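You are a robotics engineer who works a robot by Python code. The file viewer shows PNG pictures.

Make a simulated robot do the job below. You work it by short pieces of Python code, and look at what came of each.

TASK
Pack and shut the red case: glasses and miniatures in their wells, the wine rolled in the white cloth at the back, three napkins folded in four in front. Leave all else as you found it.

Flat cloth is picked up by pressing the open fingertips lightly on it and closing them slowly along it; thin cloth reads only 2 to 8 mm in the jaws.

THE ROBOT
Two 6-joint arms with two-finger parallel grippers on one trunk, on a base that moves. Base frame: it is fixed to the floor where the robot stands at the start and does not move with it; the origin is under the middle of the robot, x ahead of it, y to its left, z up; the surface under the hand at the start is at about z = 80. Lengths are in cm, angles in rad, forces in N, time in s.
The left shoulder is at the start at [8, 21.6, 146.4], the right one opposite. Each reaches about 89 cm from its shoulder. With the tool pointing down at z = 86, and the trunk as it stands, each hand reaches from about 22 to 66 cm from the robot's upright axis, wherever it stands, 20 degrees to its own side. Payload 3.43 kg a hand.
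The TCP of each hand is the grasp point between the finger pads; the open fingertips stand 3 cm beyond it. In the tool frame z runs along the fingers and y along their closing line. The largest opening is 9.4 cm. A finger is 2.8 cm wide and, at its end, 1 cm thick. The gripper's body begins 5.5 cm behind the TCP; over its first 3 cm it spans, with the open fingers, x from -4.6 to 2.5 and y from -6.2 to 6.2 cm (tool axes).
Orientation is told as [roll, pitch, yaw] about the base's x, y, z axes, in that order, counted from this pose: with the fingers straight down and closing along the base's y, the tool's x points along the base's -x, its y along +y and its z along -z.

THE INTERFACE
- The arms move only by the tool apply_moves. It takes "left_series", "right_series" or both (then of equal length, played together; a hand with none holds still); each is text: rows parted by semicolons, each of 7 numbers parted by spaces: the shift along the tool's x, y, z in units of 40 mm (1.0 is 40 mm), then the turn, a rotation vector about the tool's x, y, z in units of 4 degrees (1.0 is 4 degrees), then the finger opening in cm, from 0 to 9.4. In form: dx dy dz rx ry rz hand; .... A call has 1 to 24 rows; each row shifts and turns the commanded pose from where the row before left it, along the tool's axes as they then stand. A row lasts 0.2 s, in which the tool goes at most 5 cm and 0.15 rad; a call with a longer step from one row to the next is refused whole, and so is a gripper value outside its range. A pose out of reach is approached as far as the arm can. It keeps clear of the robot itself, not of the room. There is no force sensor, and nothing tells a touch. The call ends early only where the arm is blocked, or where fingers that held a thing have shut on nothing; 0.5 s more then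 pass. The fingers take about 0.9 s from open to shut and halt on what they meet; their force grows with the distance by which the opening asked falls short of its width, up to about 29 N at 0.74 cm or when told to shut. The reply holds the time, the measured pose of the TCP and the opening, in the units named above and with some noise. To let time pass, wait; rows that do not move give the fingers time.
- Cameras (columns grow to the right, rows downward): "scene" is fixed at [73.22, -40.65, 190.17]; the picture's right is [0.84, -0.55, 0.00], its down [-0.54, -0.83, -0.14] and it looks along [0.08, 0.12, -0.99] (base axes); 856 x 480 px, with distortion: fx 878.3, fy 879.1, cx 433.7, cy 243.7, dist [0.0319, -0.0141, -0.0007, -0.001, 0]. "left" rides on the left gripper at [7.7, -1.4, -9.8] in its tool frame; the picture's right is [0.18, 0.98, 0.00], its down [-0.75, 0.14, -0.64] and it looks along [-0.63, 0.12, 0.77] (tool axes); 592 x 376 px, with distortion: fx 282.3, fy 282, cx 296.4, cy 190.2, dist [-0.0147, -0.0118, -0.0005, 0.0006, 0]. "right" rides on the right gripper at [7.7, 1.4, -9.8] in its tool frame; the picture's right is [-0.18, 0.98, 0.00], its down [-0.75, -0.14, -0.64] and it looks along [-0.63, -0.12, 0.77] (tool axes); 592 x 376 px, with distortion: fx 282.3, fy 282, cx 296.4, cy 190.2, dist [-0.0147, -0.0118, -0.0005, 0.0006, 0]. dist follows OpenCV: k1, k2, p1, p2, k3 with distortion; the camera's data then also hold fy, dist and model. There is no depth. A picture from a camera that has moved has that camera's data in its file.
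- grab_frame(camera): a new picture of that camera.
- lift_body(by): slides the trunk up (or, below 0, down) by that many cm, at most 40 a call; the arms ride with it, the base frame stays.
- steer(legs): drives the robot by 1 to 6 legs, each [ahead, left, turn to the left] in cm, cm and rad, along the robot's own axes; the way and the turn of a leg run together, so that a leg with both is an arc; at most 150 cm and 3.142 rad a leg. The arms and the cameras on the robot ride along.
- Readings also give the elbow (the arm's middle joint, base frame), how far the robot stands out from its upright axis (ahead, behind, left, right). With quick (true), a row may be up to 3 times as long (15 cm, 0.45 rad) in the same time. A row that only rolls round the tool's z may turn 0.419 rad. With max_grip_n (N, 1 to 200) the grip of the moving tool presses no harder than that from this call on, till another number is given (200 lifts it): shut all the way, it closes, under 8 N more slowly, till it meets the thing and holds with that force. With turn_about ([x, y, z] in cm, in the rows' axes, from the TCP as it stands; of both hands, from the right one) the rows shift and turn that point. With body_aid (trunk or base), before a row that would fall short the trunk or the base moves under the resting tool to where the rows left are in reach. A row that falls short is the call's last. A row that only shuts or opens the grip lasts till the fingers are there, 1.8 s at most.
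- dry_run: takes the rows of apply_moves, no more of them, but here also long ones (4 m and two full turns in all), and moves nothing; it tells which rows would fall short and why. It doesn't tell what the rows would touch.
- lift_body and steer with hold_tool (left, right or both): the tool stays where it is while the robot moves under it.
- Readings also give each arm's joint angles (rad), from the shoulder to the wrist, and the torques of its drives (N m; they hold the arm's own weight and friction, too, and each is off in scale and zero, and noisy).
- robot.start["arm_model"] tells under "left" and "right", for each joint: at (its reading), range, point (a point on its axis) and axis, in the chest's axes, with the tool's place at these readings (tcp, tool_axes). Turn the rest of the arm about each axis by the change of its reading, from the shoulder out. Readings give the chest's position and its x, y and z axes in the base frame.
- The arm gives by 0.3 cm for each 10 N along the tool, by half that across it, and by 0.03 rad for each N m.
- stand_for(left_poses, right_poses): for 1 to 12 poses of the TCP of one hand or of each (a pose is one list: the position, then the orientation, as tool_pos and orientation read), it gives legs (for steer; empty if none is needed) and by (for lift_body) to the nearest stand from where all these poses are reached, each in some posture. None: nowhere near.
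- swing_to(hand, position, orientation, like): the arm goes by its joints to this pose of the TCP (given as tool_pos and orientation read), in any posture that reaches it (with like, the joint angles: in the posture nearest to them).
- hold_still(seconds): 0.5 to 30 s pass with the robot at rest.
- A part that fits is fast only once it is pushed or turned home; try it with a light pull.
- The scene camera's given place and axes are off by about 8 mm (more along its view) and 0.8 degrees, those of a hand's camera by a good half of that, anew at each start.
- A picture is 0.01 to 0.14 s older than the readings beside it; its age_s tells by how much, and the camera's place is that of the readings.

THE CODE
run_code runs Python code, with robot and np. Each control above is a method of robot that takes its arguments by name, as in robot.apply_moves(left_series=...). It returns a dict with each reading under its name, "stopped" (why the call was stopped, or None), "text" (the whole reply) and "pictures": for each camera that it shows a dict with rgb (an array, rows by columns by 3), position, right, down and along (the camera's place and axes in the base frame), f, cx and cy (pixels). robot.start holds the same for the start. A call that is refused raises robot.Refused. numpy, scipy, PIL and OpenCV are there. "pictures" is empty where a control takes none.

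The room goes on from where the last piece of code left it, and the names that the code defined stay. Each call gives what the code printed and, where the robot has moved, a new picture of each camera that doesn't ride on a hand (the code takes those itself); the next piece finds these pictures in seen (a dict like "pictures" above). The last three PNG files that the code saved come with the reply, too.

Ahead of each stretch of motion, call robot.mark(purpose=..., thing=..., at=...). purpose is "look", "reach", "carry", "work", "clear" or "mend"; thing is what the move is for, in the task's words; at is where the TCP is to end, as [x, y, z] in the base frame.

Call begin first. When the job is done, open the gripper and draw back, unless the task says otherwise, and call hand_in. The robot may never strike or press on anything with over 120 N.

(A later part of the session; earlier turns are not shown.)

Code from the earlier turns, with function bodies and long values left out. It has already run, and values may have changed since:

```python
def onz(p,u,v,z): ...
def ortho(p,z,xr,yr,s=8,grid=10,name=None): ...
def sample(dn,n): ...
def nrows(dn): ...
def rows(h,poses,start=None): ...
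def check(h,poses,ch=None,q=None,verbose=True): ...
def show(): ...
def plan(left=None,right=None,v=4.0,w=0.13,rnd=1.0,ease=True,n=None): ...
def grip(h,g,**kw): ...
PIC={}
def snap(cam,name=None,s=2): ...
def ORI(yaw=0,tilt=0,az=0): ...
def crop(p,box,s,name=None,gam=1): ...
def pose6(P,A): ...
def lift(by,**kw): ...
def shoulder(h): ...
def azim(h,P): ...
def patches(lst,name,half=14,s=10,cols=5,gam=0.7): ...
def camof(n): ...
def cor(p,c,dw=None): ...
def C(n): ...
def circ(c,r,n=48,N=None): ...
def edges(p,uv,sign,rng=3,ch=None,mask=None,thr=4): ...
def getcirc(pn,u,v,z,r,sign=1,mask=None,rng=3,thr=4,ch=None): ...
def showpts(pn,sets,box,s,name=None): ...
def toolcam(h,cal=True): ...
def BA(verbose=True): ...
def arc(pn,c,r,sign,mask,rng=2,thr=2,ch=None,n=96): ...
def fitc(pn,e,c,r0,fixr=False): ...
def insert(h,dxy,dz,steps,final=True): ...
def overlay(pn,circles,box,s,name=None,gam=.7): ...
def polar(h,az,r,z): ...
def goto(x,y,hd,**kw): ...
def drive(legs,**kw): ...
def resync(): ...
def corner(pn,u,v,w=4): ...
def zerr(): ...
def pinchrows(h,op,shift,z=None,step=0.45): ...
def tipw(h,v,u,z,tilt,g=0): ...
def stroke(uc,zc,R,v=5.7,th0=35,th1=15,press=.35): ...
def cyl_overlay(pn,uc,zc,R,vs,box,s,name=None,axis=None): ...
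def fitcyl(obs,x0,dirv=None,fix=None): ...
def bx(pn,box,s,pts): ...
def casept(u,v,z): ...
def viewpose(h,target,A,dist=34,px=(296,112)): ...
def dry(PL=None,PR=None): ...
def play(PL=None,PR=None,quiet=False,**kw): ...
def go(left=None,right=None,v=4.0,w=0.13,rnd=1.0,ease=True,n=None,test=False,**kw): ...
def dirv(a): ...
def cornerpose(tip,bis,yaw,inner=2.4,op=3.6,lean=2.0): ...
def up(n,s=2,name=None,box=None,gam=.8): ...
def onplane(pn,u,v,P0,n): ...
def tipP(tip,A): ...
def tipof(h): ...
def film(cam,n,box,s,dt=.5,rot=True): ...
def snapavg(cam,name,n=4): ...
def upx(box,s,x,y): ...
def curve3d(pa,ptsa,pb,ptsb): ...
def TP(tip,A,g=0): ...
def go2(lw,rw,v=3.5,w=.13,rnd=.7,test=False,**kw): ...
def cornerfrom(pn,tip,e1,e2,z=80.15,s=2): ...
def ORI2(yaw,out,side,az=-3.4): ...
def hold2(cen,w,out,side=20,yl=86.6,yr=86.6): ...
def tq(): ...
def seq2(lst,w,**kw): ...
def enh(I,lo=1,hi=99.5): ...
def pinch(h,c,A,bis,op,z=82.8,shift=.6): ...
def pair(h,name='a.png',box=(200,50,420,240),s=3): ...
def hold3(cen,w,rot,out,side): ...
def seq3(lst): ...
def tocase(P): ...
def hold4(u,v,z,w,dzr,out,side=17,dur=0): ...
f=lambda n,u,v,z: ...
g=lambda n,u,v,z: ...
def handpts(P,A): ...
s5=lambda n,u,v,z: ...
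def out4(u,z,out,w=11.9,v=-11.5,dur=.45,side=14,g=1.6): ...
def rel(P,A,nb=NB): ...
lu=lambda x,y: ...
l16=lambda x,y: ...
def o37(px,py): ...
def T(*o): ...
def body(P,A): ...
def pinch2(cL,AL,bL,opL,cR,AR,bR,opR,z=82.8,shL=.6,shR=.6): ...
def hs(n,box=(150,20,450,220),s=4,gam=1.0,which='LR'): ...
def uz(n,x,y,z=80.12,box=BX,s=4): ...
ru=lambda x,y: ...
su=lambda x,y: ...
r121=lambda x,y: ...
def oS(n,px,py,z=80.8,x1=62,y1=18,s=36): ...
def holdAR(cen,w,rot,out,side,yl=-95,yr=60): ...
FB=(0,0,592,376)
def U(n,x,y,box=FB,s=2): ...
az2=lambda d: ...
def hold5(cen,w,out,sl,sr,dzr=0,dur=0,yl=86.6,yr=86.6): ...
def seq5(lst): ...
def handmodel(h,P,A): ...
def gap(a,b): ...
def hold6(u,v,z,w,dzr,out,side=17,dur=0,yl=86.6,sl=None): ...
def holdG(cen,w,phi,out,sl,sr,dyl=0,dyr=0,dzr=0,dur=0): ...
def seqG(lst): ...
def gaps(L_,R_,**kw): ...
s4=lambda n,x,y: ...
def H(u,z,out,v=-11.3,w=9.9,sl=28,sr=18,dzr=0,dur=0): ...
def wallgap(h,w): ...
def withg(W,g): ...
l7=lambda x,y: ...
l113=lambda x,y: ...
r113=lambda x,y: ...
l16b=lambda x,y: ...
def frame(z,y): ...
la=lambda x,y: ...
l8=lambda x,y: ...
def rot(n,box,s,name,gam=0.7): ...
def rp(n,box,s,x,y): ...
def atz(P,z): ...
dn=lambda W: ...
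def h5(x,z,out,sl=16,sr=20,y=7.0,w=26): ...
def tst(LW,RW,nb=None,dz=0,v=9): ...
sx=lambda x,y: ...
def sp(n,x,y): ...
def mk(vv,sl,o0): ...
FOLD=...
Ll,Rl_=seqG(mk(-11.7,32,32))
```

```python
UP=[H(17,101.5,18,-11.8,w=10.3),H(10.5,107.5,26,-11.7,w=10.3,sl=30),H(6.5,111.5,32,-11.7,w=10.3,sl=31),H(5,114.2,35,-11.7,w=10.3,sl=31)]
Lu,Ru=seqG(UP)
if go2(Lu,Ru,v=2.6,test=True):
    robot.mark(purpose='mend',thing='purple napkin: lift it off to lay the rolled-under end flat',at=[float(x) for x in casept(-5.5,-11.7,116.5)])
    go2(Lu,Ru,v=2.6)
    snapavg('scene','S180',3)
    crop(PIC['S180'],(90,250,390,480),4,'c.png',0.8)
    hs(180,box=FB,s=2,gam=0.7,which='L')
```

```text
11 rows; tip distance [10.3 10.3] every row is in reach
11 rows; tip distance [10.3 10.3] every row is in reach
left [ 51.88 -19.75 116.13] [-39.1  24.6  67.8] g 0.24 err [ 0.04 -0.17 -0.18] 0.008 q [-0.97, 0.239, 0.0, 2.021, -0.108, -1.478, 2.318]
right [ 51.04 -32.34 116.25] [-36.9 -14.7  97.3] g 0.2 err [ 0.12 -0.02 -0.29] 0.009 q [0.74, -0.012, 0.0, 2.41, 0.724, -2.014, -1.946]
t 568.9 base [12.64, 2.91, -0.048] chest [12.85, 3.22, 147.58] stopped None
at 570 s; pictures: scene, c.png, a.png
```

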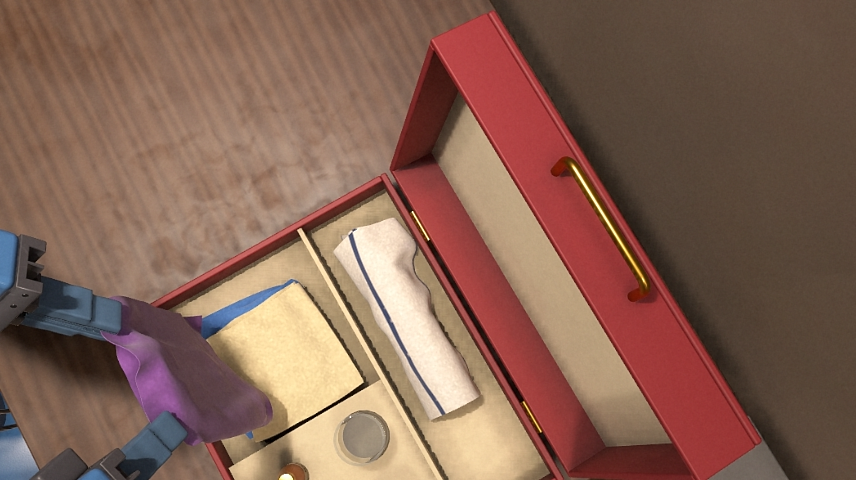

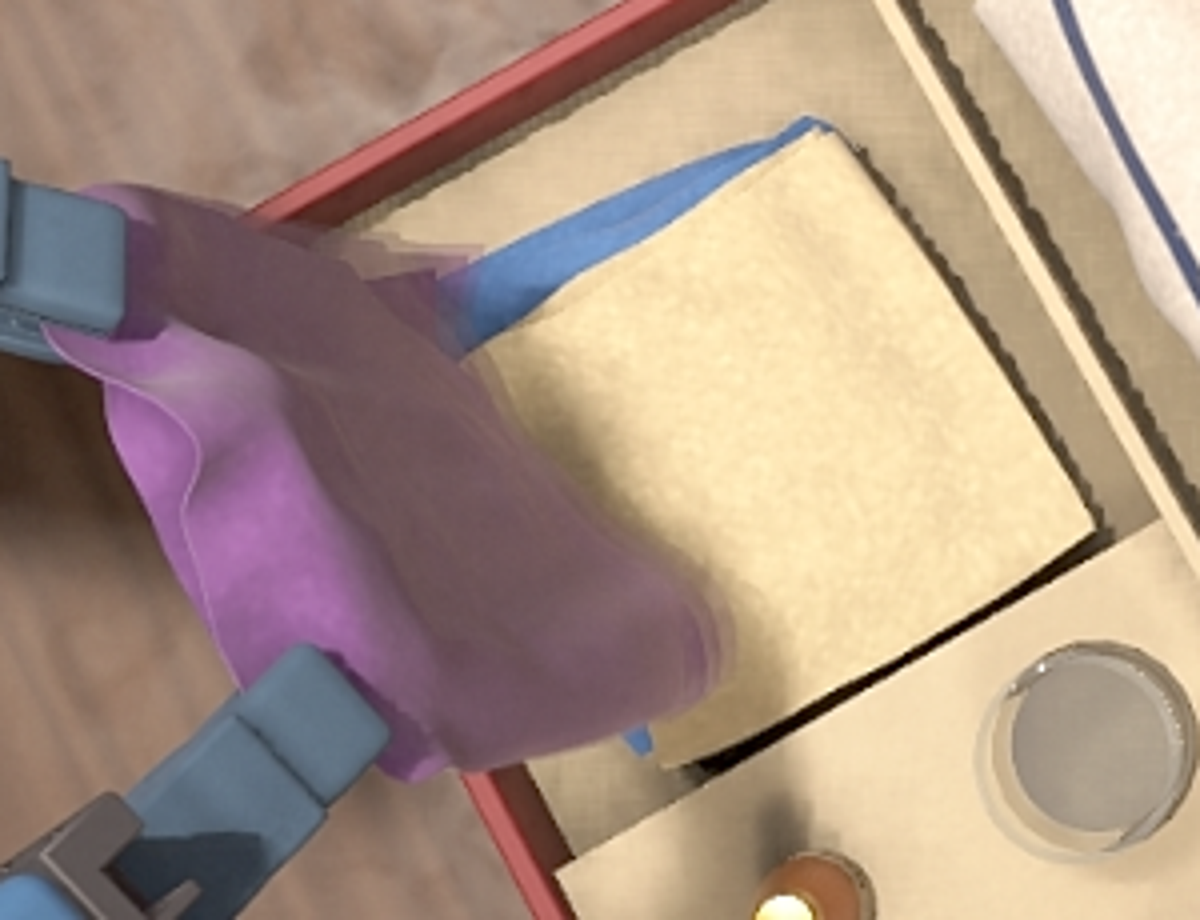

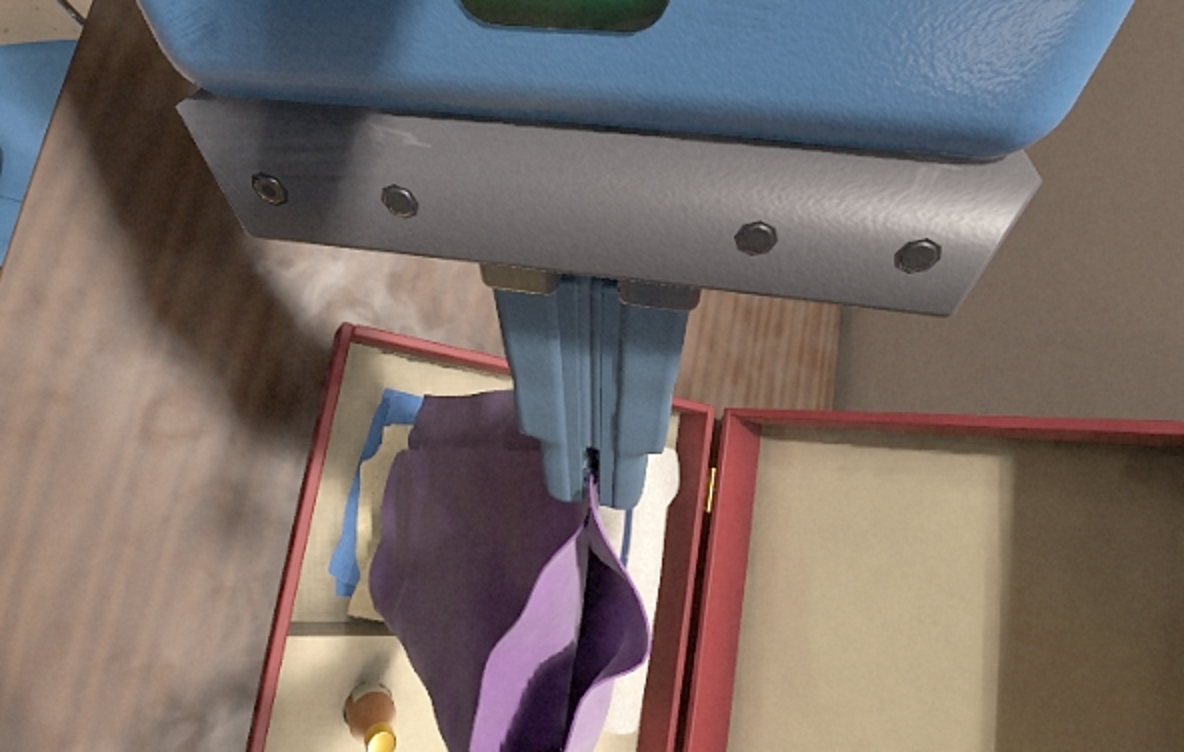

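```python
P0=H(5,109.8,31,-11.7,w=10.3,sl=31)
L0,R0=seqG([P0])
if go2(L0,R0,v=2.0,test=True):
    goto(12.64-10.5,2.91+0.6,-2.75); resync()
    nb=(12.64,2.91,-2.75)
    def relw(W): return [(*rel(P,A,nb),g) for P,A,g in W]
    go2(relw(L0),relw(R0),v=2.0)
    snapavg('scene','S181',2)
    crop(PIC['S181'],(0,250,300,480),4,'c.png',0.8)
    hs(181,box=FB,s=2,gam=0.7,which='L')
    print(np.round(tocase(tipof('left')),1),np.round(tocase(tipof('right')),1))
```

```text
4 rows; tip distance [10.3 10.3] every row is in reach
left [ 41.09 -19.08 116.3 ] [-39.3  24.6  67.6] g 0.24 err [-0.74  0.25  0.  ] 0.0 q [-0.97, 0.239, 0.0, 2.023, -0.108, -1.478, 2.316]
right [ 40.23 -31.68 116.43] [-37.1 -14.7  97.3] g 0.2 err [-0.74  0.25  0.  ] 0.0 q [0.738, -0.014, 0.0, 2.412, 0.724, -2.012, -1.944]
t 573.1 base [2.63, 3.56, -0.043] chest [1.99, 3.91, 147.59] stopped None
4 rows; tip distance [10.2 10.3] every row is in reach
left [ 42.41 -18.86 111.89] [-35.3  26.2  69.4] g 0.24 err [ 0.32 -0.12 -0.11] 0.005 q [-0.923, 0.208, 0.0, 1.932, -0.035, -1.393, 2.32]
right [ 41.55 -31.59 112.23] [-32.1 -15.2  96.1] g 0.2 err [ 0.3  -0.1  -0.02] 0.006 q [0.681, -0.033, 0.0, 2.309, 0.628, -1.963, -1.986]
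t 575.2 base [2.66, 3.56, -0.043] chest [2.4, 3.88, 147.58] stopped None
[ -4.6  -6.4 109.7] [ -4.6 -16.7 109.8]
at 576 s; pictures: scene, c.png, a.png
```

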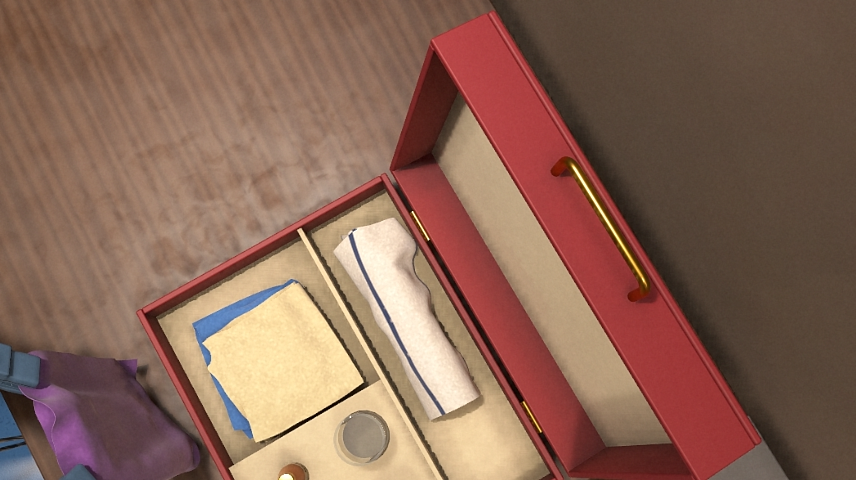

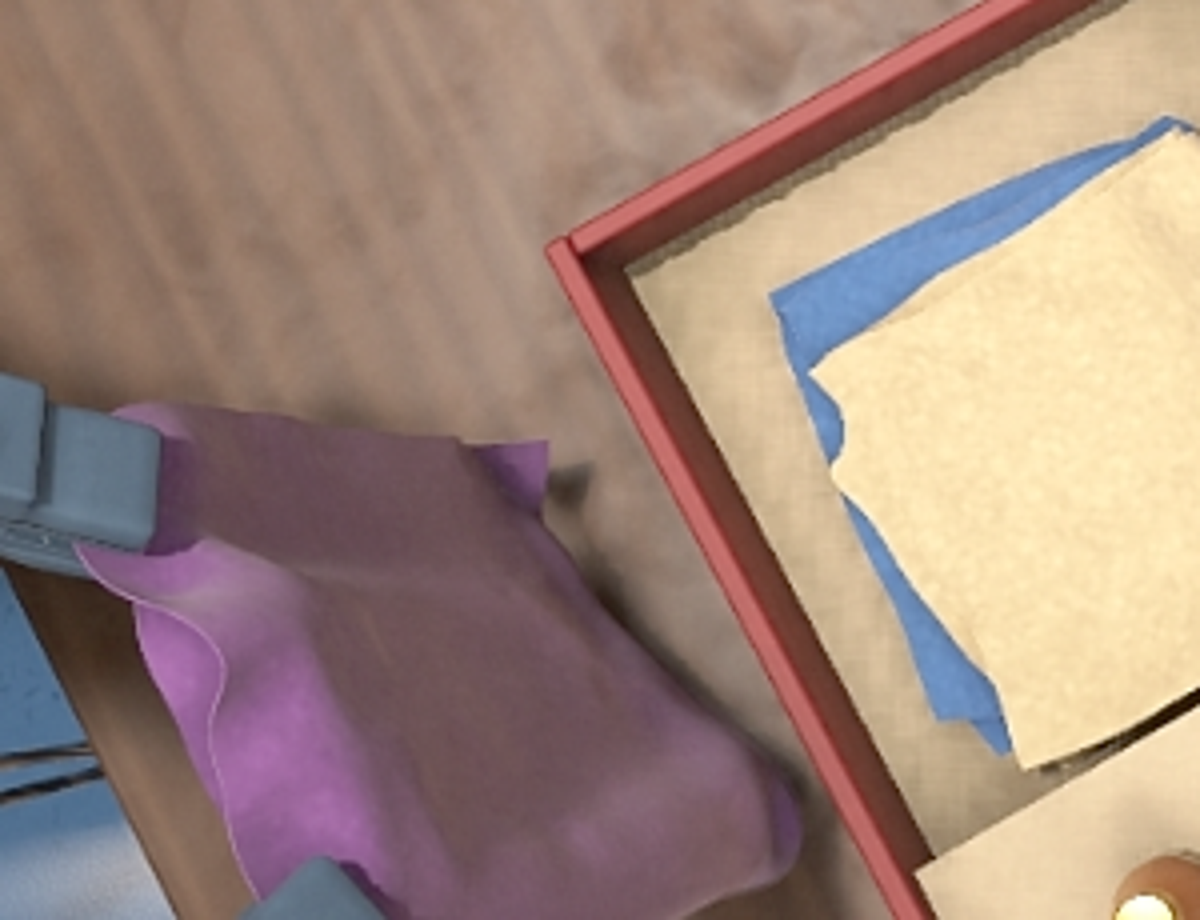

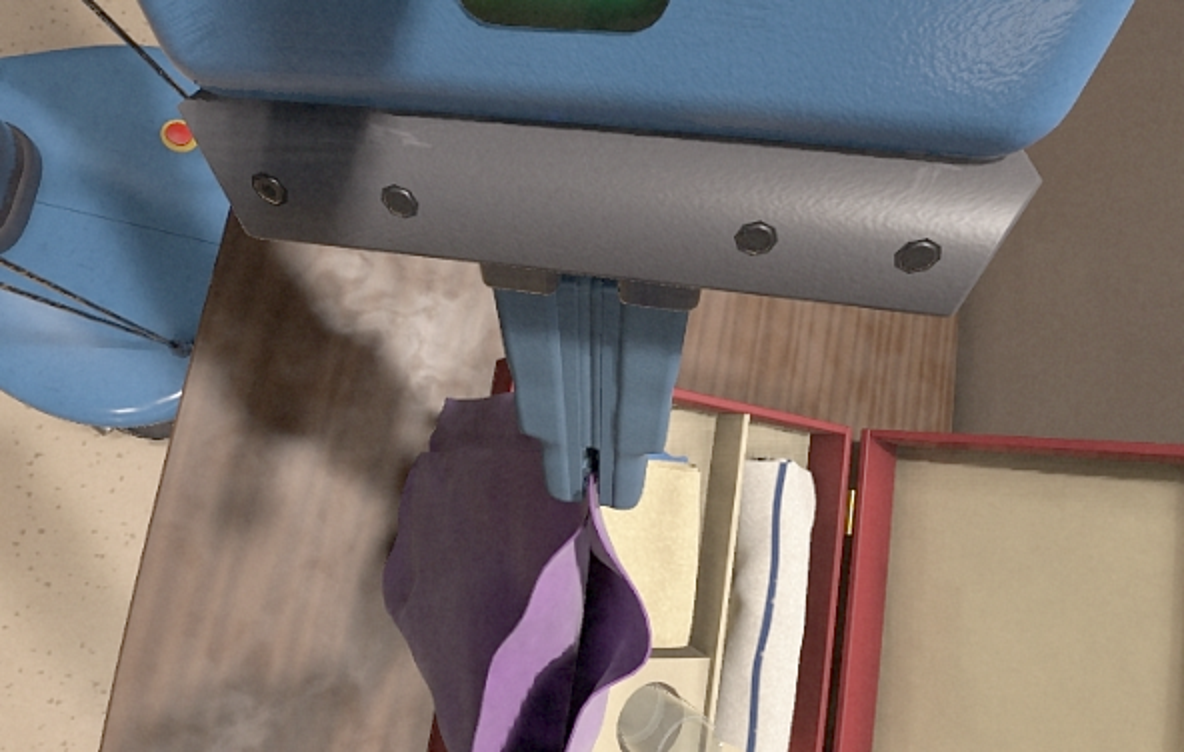

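```python
L0,R0=seqG([H(5,108,29,-11.7,w=10.3,sl=31)])
go2(relw(L0),relw(R0),v=2.0,quiet=True)
robot.mark(purpose='mend',thing='purple napkin: draw its end in over the front wall',at=[float(x) for x in casept(5,-11.7,110.5)])
goto(12.5,2.7,-2.75); resync()
snapavg('scene','S182',2)
crop(PIC['S182'],(60,250,360,480),4,'c.png',0.8)
hs(182,box=FB,s=2,gam=0.7,which='L')
print(np.round(tocase(tipof('left')),1),np.round(tocase(tipof('right')),1))
```

```text
1 rows; tip distance [10.3 10.3] every row is in reach
left [ 52.28 -20.02 110.01] [-32.6  26.8  70.8] g 0.24 err [0.55 0.23 0.  ] 0.0 q [-0.915, 0.204, 0.0, 1.89, -0.01, -1.374, 2.335]
right [ 51.33 -32.71 110.3 ] [-29.9 -15.8  95.3] g 0.2 err [0.55 0.23 0.  ] 0.0 q [0.668, -0.044, 0.0, 2.265, 0.599, -1.946, -2.004]
t 578.4 base [11.77, 2.6, -0.048] chest [12.42, 2.93, 147.58] stopped None
[  5.2  -7.  107.8] [  5.2 -17.2 107.8]
at 579 s; pictures: scene, c.png, a.png
```

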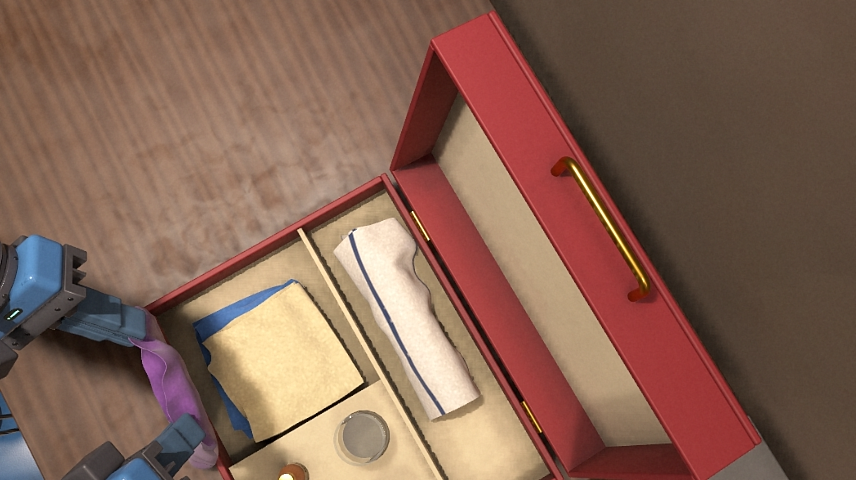

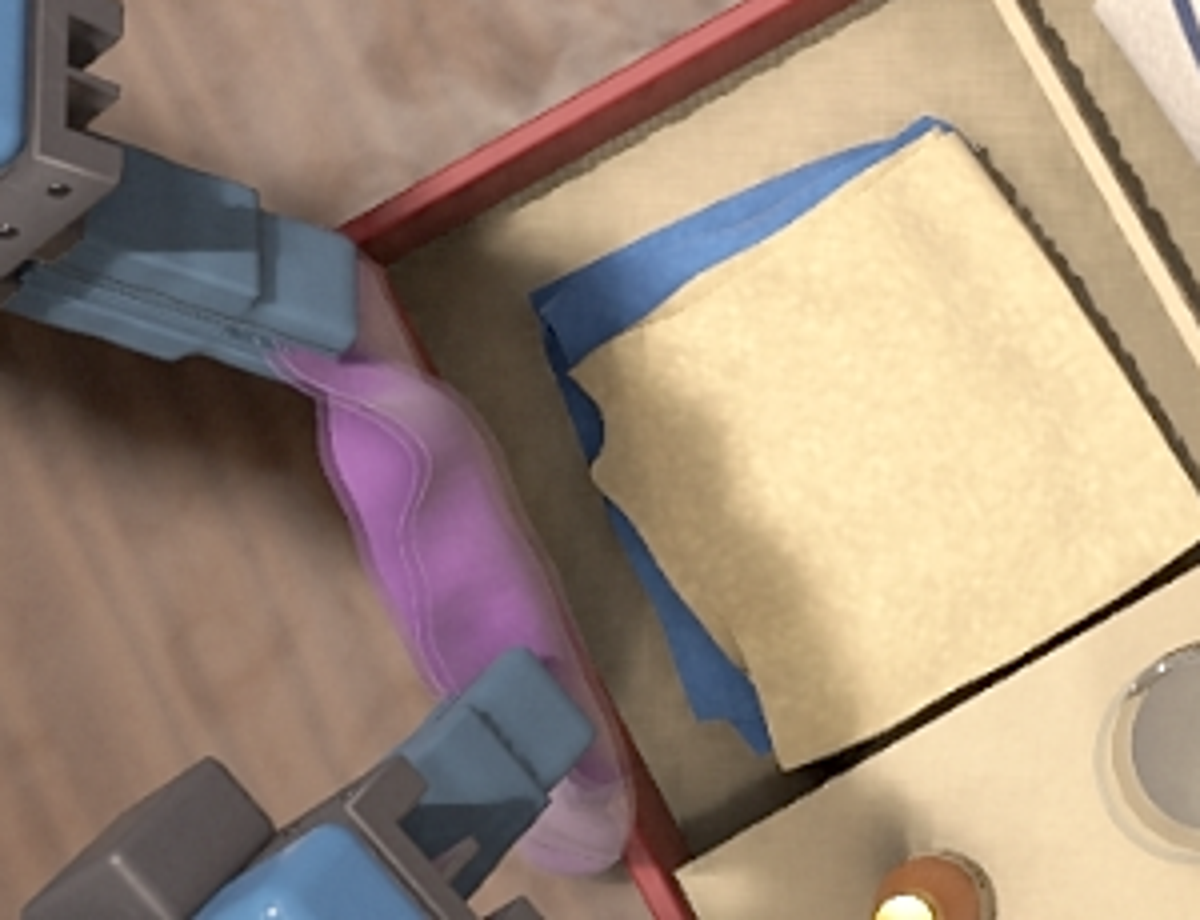

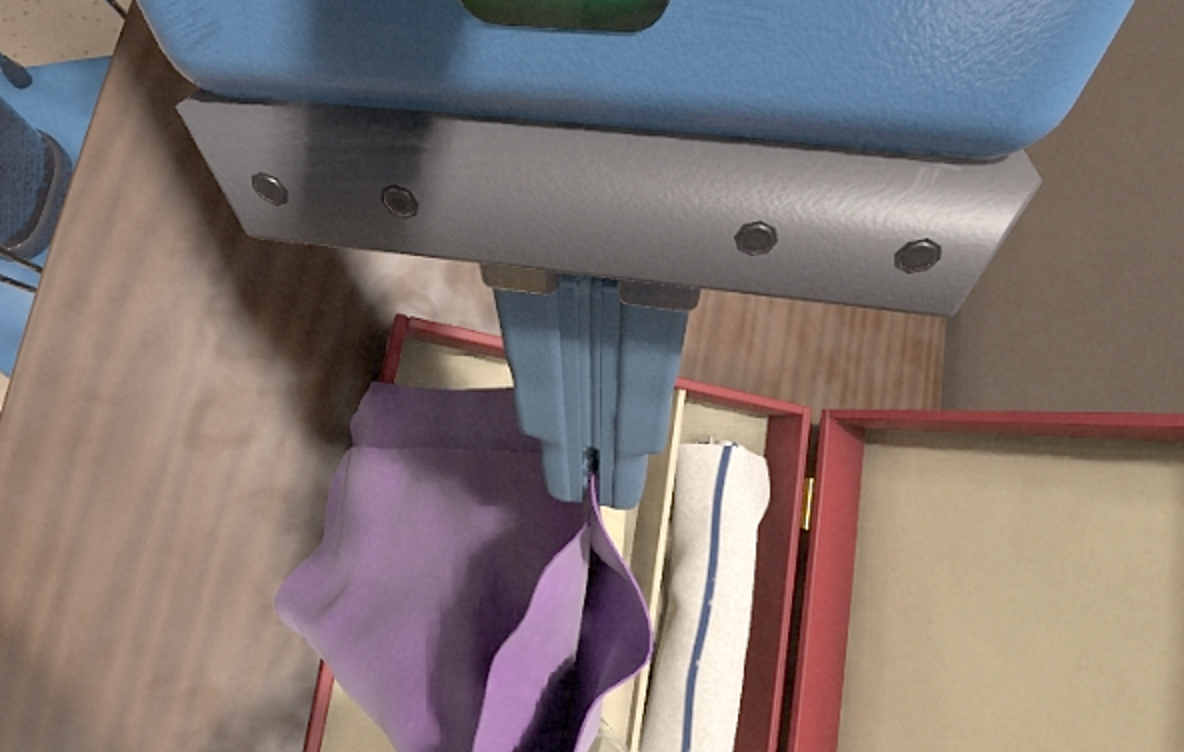

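```python
S2=[H(10,105.2,24,-11.8,w=10.3,sl=30),H(15,102,20,-11.8,w=10.3),H(19.5,100,16,-11.8,w=10.3)]
La_,Ra_=seqG(S2)
if go2(La_,Ra_,v=1.6,test=True):
    robot.mark(purpose='carry',thing='purple napkin: lay its lower half on the stack',at=[float(x) for x in casept(19.5,-11.8,102.7)])
    go2(La_,Ra_,v=1.6)
    snapavg('scene','S183',2)
    crop(PIC['S183'],(100,220,400,480),4,'c.png',0.8)
    hs(183,box=FB,s=2,gam=0.8)
```

```text
12 rows; tip distance [10.3 10.3] every row is in reach
12 rows; tip distance [10.3 10.3] every row is in reach
left [ 66.86 -20.7  102.54] [-18.4  26.5  77.9] g 0.24 err [-0.18  0.03 -0.01] 0.009 q [-0.653, 0.553, 0.0, 1.173, 0.241, -1.223, 2.115]
right [ 66.09 -33.22 102.81] [-16.9 -17.2  91.7] g 0.2 err [-0.14  0.12  0.07] 0.003 q [0.405, 0.321, 0.0, 1.593, 0.403, -1.761, -1.902]
t 582.6 base [11.65, 3.19, -0.051] chest [11.99, 2.99, 147.58] stopped None
at 583 s; pictures: scene, c.png, a.png, b.png
```

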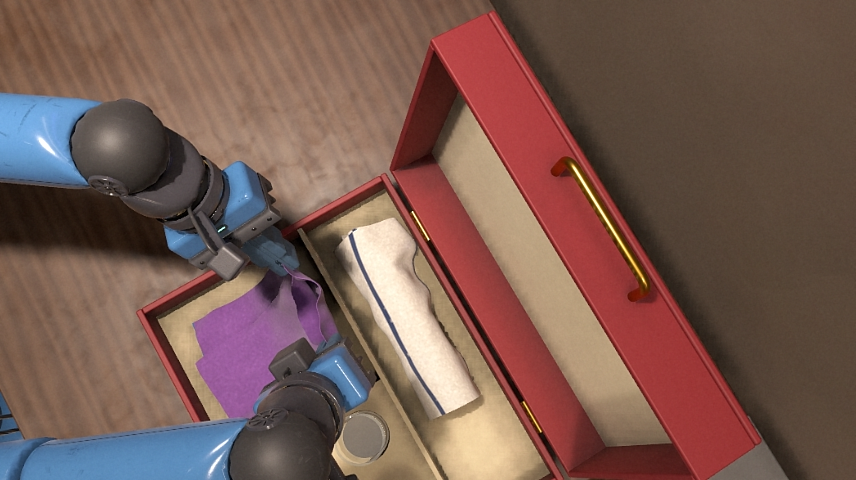

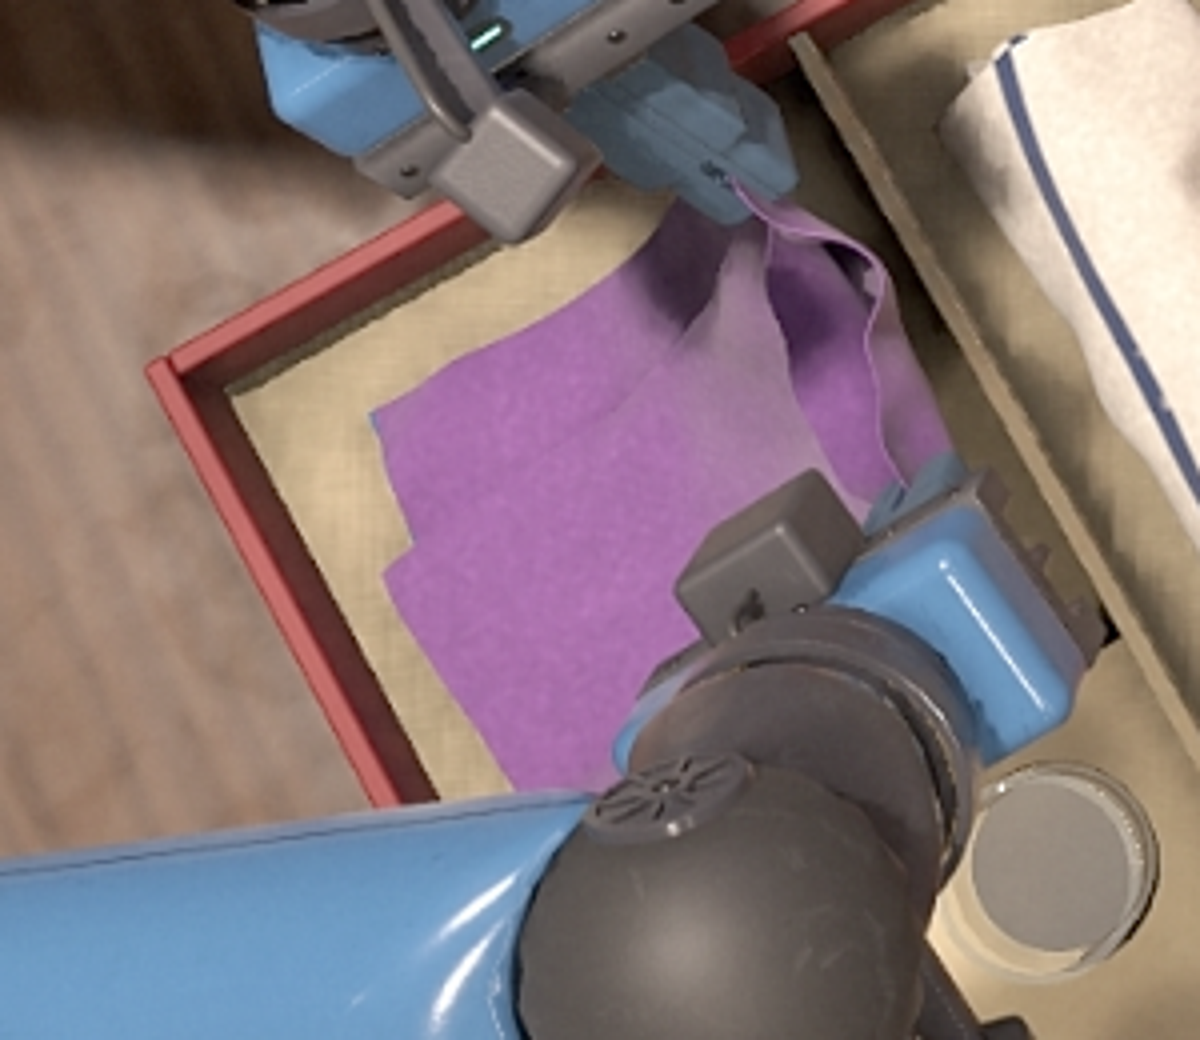

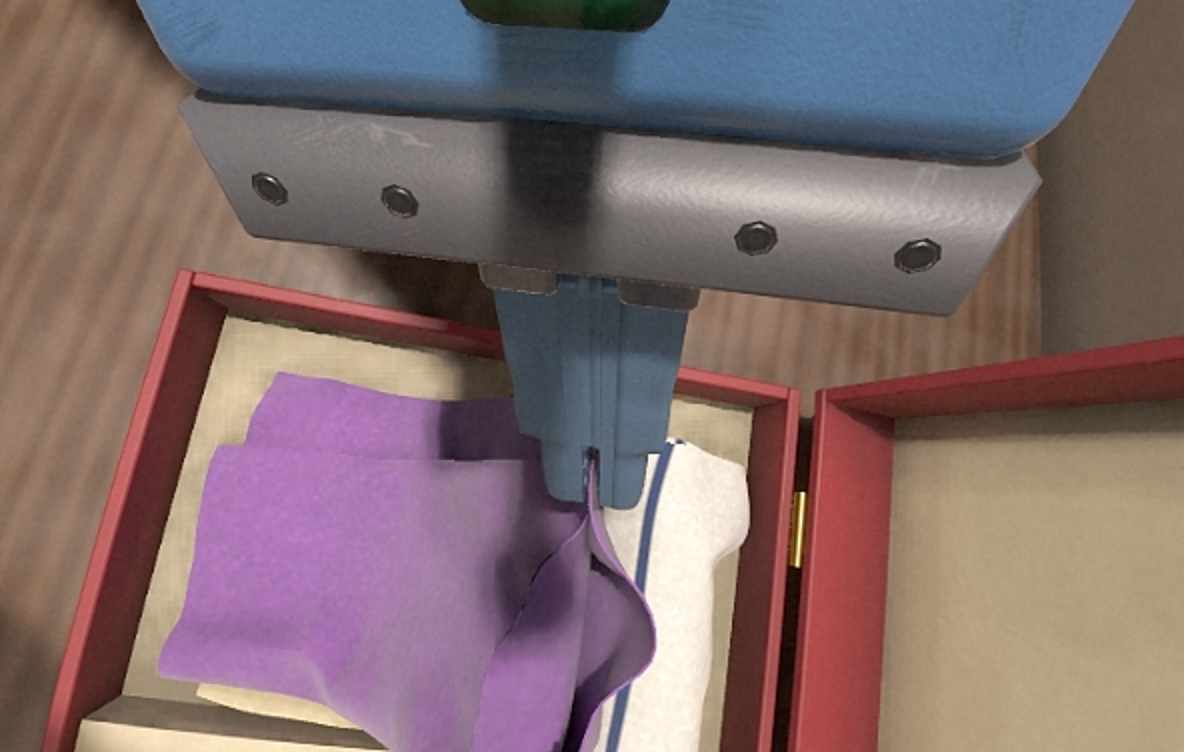

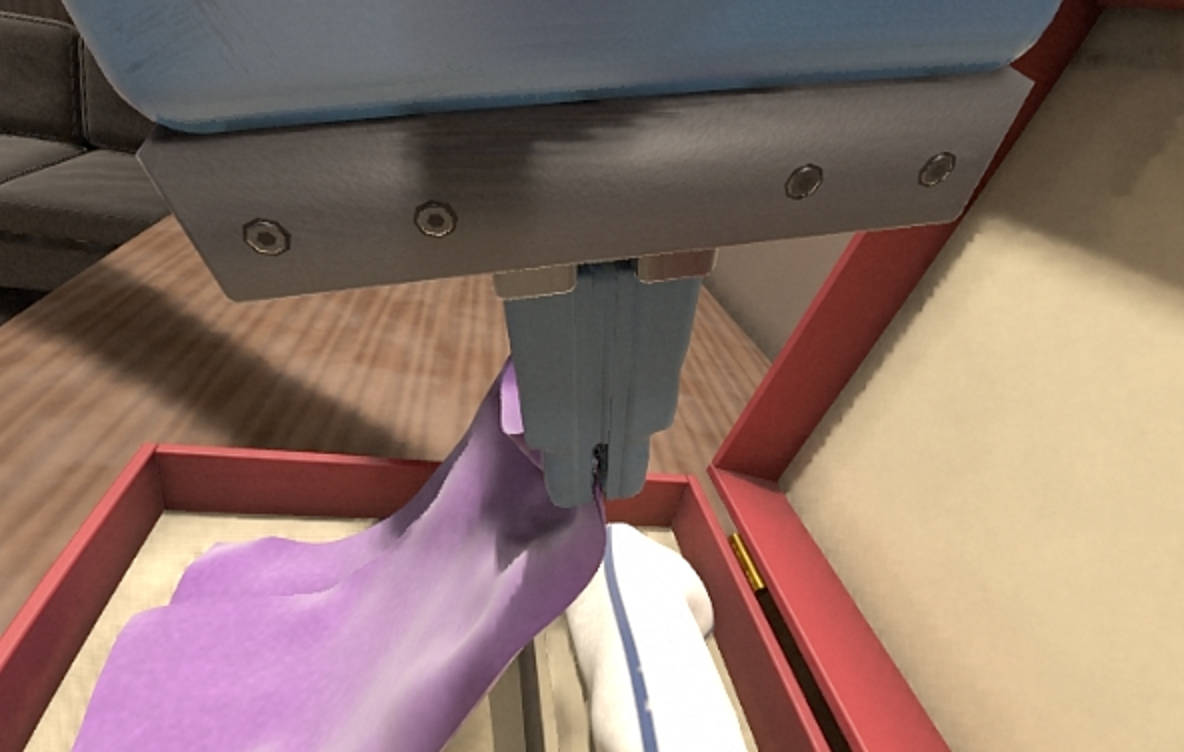

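```python
for nm,(x,y,z) in dict(topL=(217,447,82.2),botL=(279,373,82),nearR=(160,665,82.6)).items(): print(nm,np.round(tocase(onz(*U('L183',x,y),z)),1))
yc=10
OUT=[H(17,105,22,-11.8,w=10.3),H(12.5,110.5,29,-11,w=10.3),H(11,114,33,-7,w=10.2),((68,-8,114),10.1,86.6,32,26,20),((76,yc,111),10,86.6,30,24,22)]
DOWN=[((76,yc,106.8),10,86.6,26,24,22),((71,yc,103),10,86.6,21,22,23),((63,yc,97),9.8,86.6,13,18,26,-8,5),((55,yc,90),9.5,86.6,4,12,31,-20,14),((50.5,yc,84.5),9.2,86.6,-2,5,36,-32,22),((48.8,yc,81.6),9.0,86.6,-3,1,38,-38,25)]
Lo,Ro=seqG(OUT+DOWN); print(gaps(Lo,Ro)); print(wallgap('right',Ro[-1]),handmodel('right',Ro[-1][0],Ro[-1][1])[:,2].min())
go2(*seqG(OUT),v=3.5,test=True); go2(Lo,Ro,v=5,test=True)
```

```text
topL [ 2.7 -8.6 82.2]
botL [ 4.7 -4.2 82. ]
nearR [  2.9 -19.2  82.6]
[4.1, 4.1, 4.1, 4.1, 4.1, 4.0, 4.0, 4.0, 4.0, 3.9, 3.9, 3.9, 3.9, 3.9, 3.9, 3.9, 3.9, 3.8, 3.7, 3.5, 3.3, 3.0, 2.8, 2.8, 2.6, 2.5, 2.4, 2.5, 2.5]
[3.5, 3.5, 25.1, 18.3, 26.5, 27.1] 81.93791566783496
17 rows; tip distance [10.  10.3] every row is in reach
21 rows; tip distance [ 9.  10.3] every row is in reach
at 583 s; pictures: scene
```

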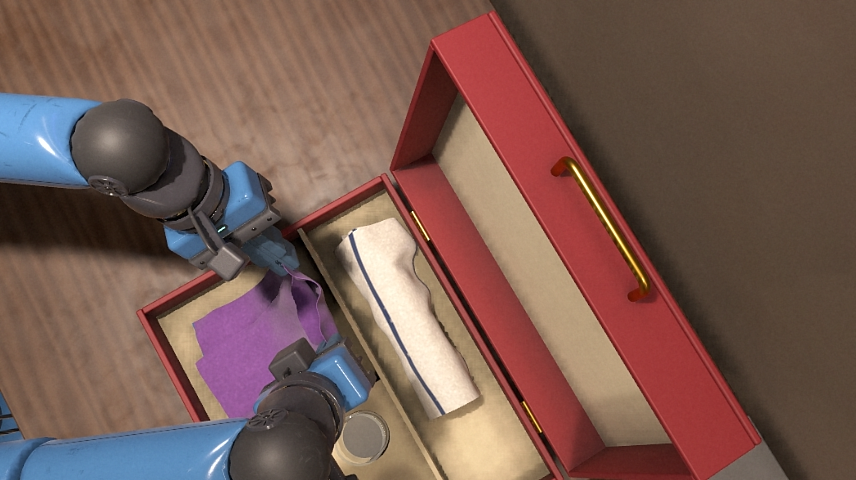

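```python
yc=11.2
OUT=[H(17,105,22,-11.8,w=10.3),H(12.5,110.5,29,-11,w=10.3),H(11,114,33,-7,w=10.2),((68,-7,114),10.1,86.6,32,26,20),((76,yc,111),10,86.6,30,24,22)]
DOWN=[((76,yc,106.8),10,86.6,26,24,22),((71,yc,103),10,86.6,21,22,23),((63,yc,97),9.8,86.6,13,18,26,-8,5),((55,yc,90),9.6,86.6,4,12,31,-20,14),((50.5,yc,84.5),9.4,86.6,-2,5,36,-32,22),((48.6,yc,81.7),9.3,86.6,-3,1,38,-38,25)]
robot.mark(purpose='mend',thing='purple napkin: back to the table to line up its two held corners',at=[48.6,yc,84.7])
go2(*seqG(OUT),v=3.5,quiet=True)
go2(*seqG(DOWN),v=2.8)
snapavg('scene','S184',2)
ortho(C('S184'),80.3,(42,82),(-6,28),s=24,grid=5,name='c.png')
hs(184,box=FB,s=2,gam=0.7)
```

```text
17 rows; tip distance [10.  10.3] every row is in reach
16 rows; tip distance [ 9.3 10. ] every row is in reach
left [48.91 15.97 84.75] [ 1.5  2.7 48.5] g 0.24 err [-0.13  0.09  0.05] 0.005 q [-0.215, -0.141, 0.0, 1.641, 0.03, -1.543, 1.108]
right [48.18  4.75 84.04] [-15.1 -35.4 115.5] g 0.2 err [-0.16  0.04 -0.02] 0.001 q [-0.408, -0.063, 0.0, 1.398, 0.681, -1.171, -1.794]
t 590.7 base [11.65, 3.19, -0.051] chest [11.94, 3.0, 147.58] stopped None
at 591 s; pictures: scene, c.png, a.png, b.png
```

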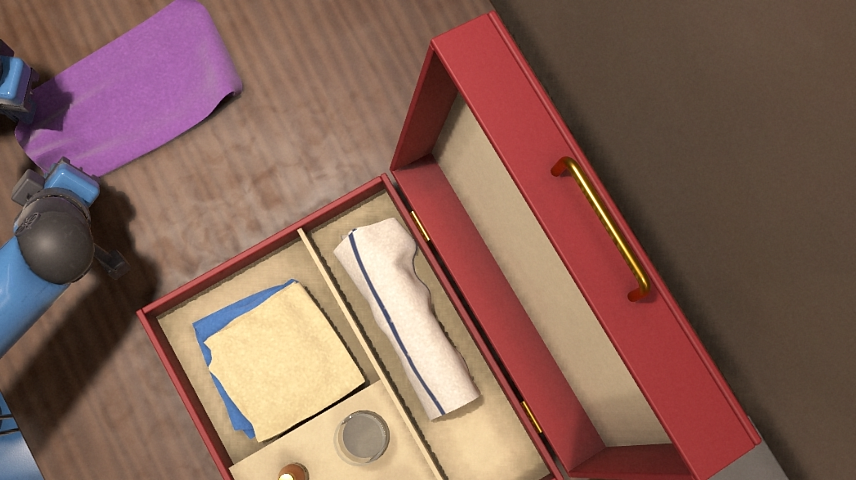

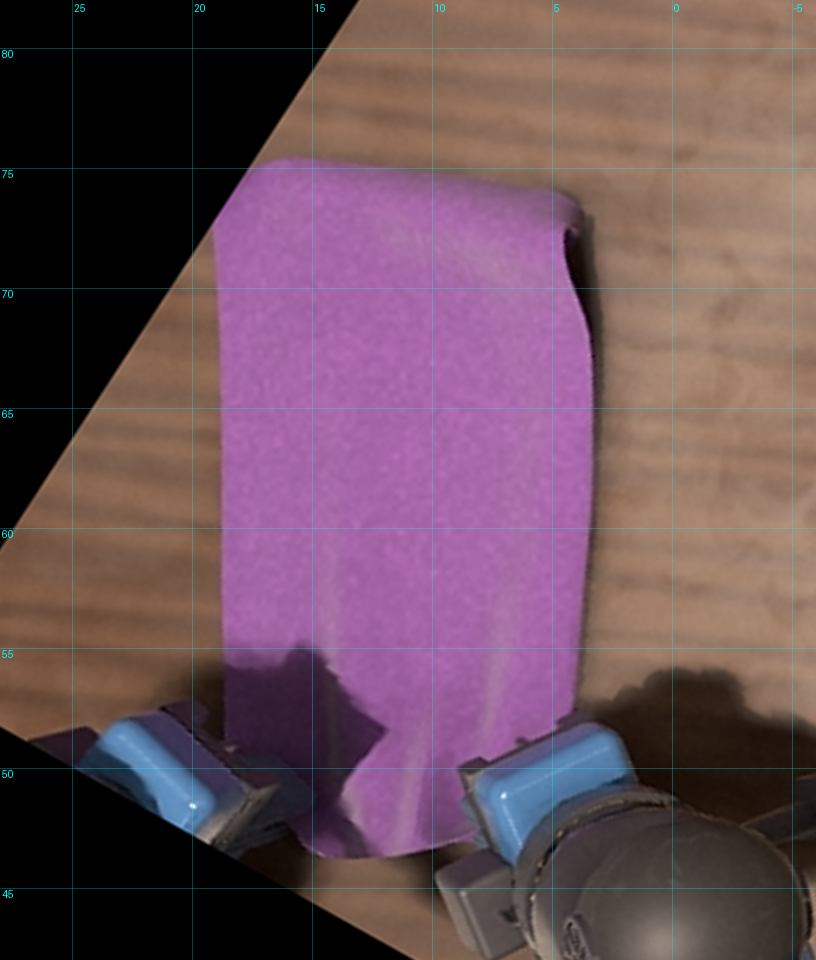

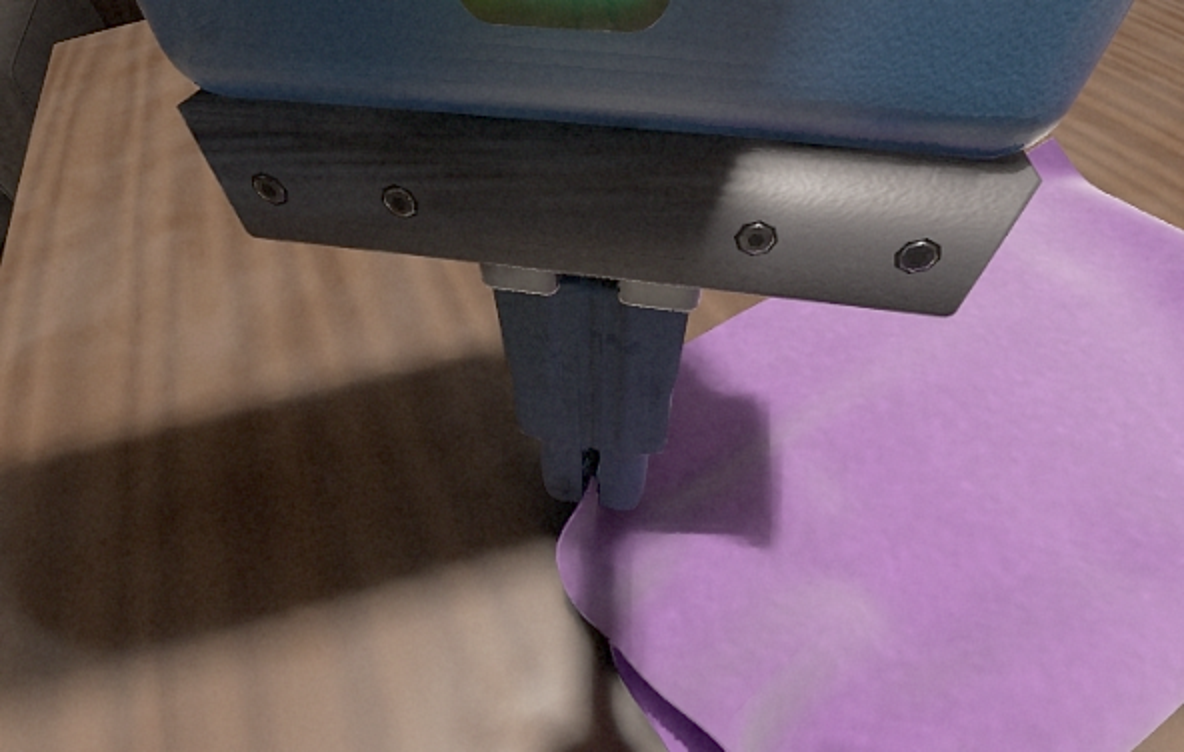

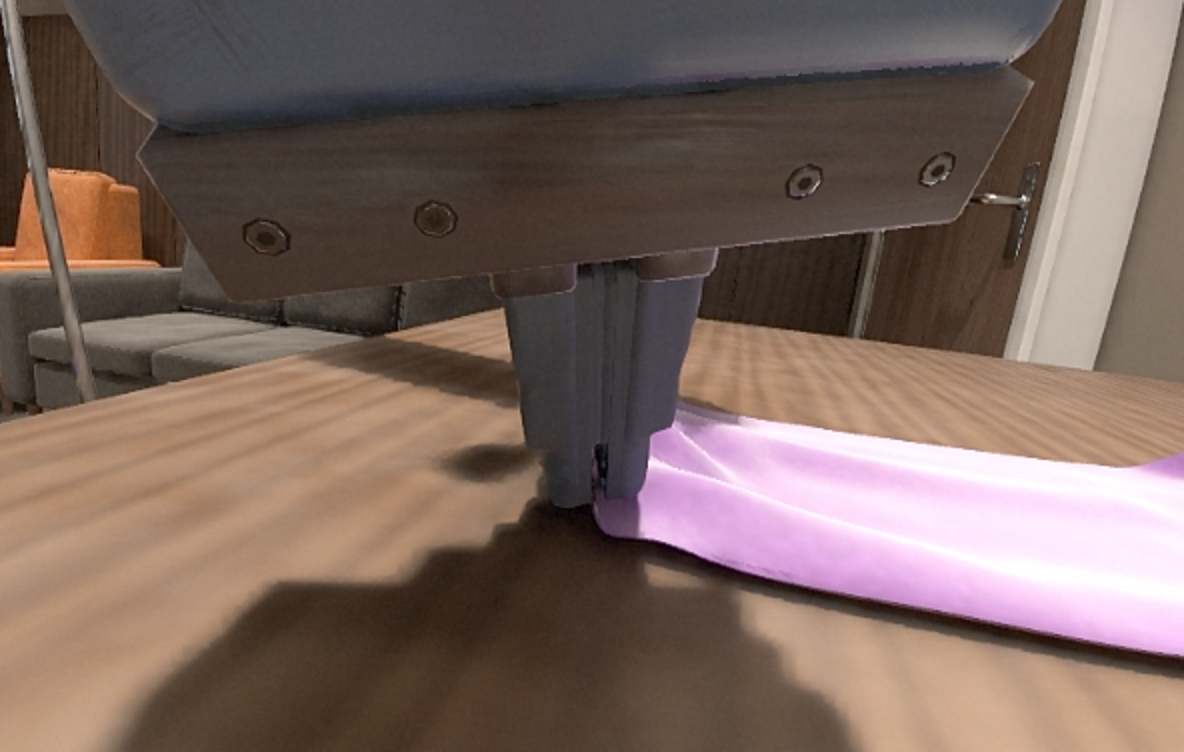

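```python
AL=ORI(48.6,0,0); bis=-41.4
t0=tipof('left'); print(t0)
o=-dirv(bis)
go(left=[TP(t0+o*1.0-[0,0,0.5],AL,2.0),TP(t0+o*2.8-[0,0,0.5],AL,4.2),TP(t0+o*3.0+[0,0,2.6],AL,4.2)],v=1.0,rnd=.4)
hs(185,gam=0.6,which='L')
ortho(C('L185'),80.2,(40,56),(8,24),s=55,grid=1,name='b.png')
snapavg('scene','S185',2); crop(PIC['S185'],(0,60,110,190),8,'c.png',0.7)
```

```text
[48.75825234 15.91607213 81.75432571]
left [46.4  17.93 87.4 ] [-0.1  0.  48.5] g 4.18 err [-0.11  0.03  0.05] 0.002 q [-0.19, -0.257, 0.0, 1.829, 0.0, -1.571, 1.086]
right [48.22  4.74 84.11] [-15.1 -35.4 115.5] g 0.2 err [-0.12  0.03  0.05] 0.001 q [-0.408, -0.063, 0.0, 1.401, 0.679, -1.173, -1.791]
t 592.7 base [11.65, 3.19, -0.051] chest [11.94, 3.0, 147.58] stopped None
at 593 s; pictures: scene, a.png, b.png, c.png
```

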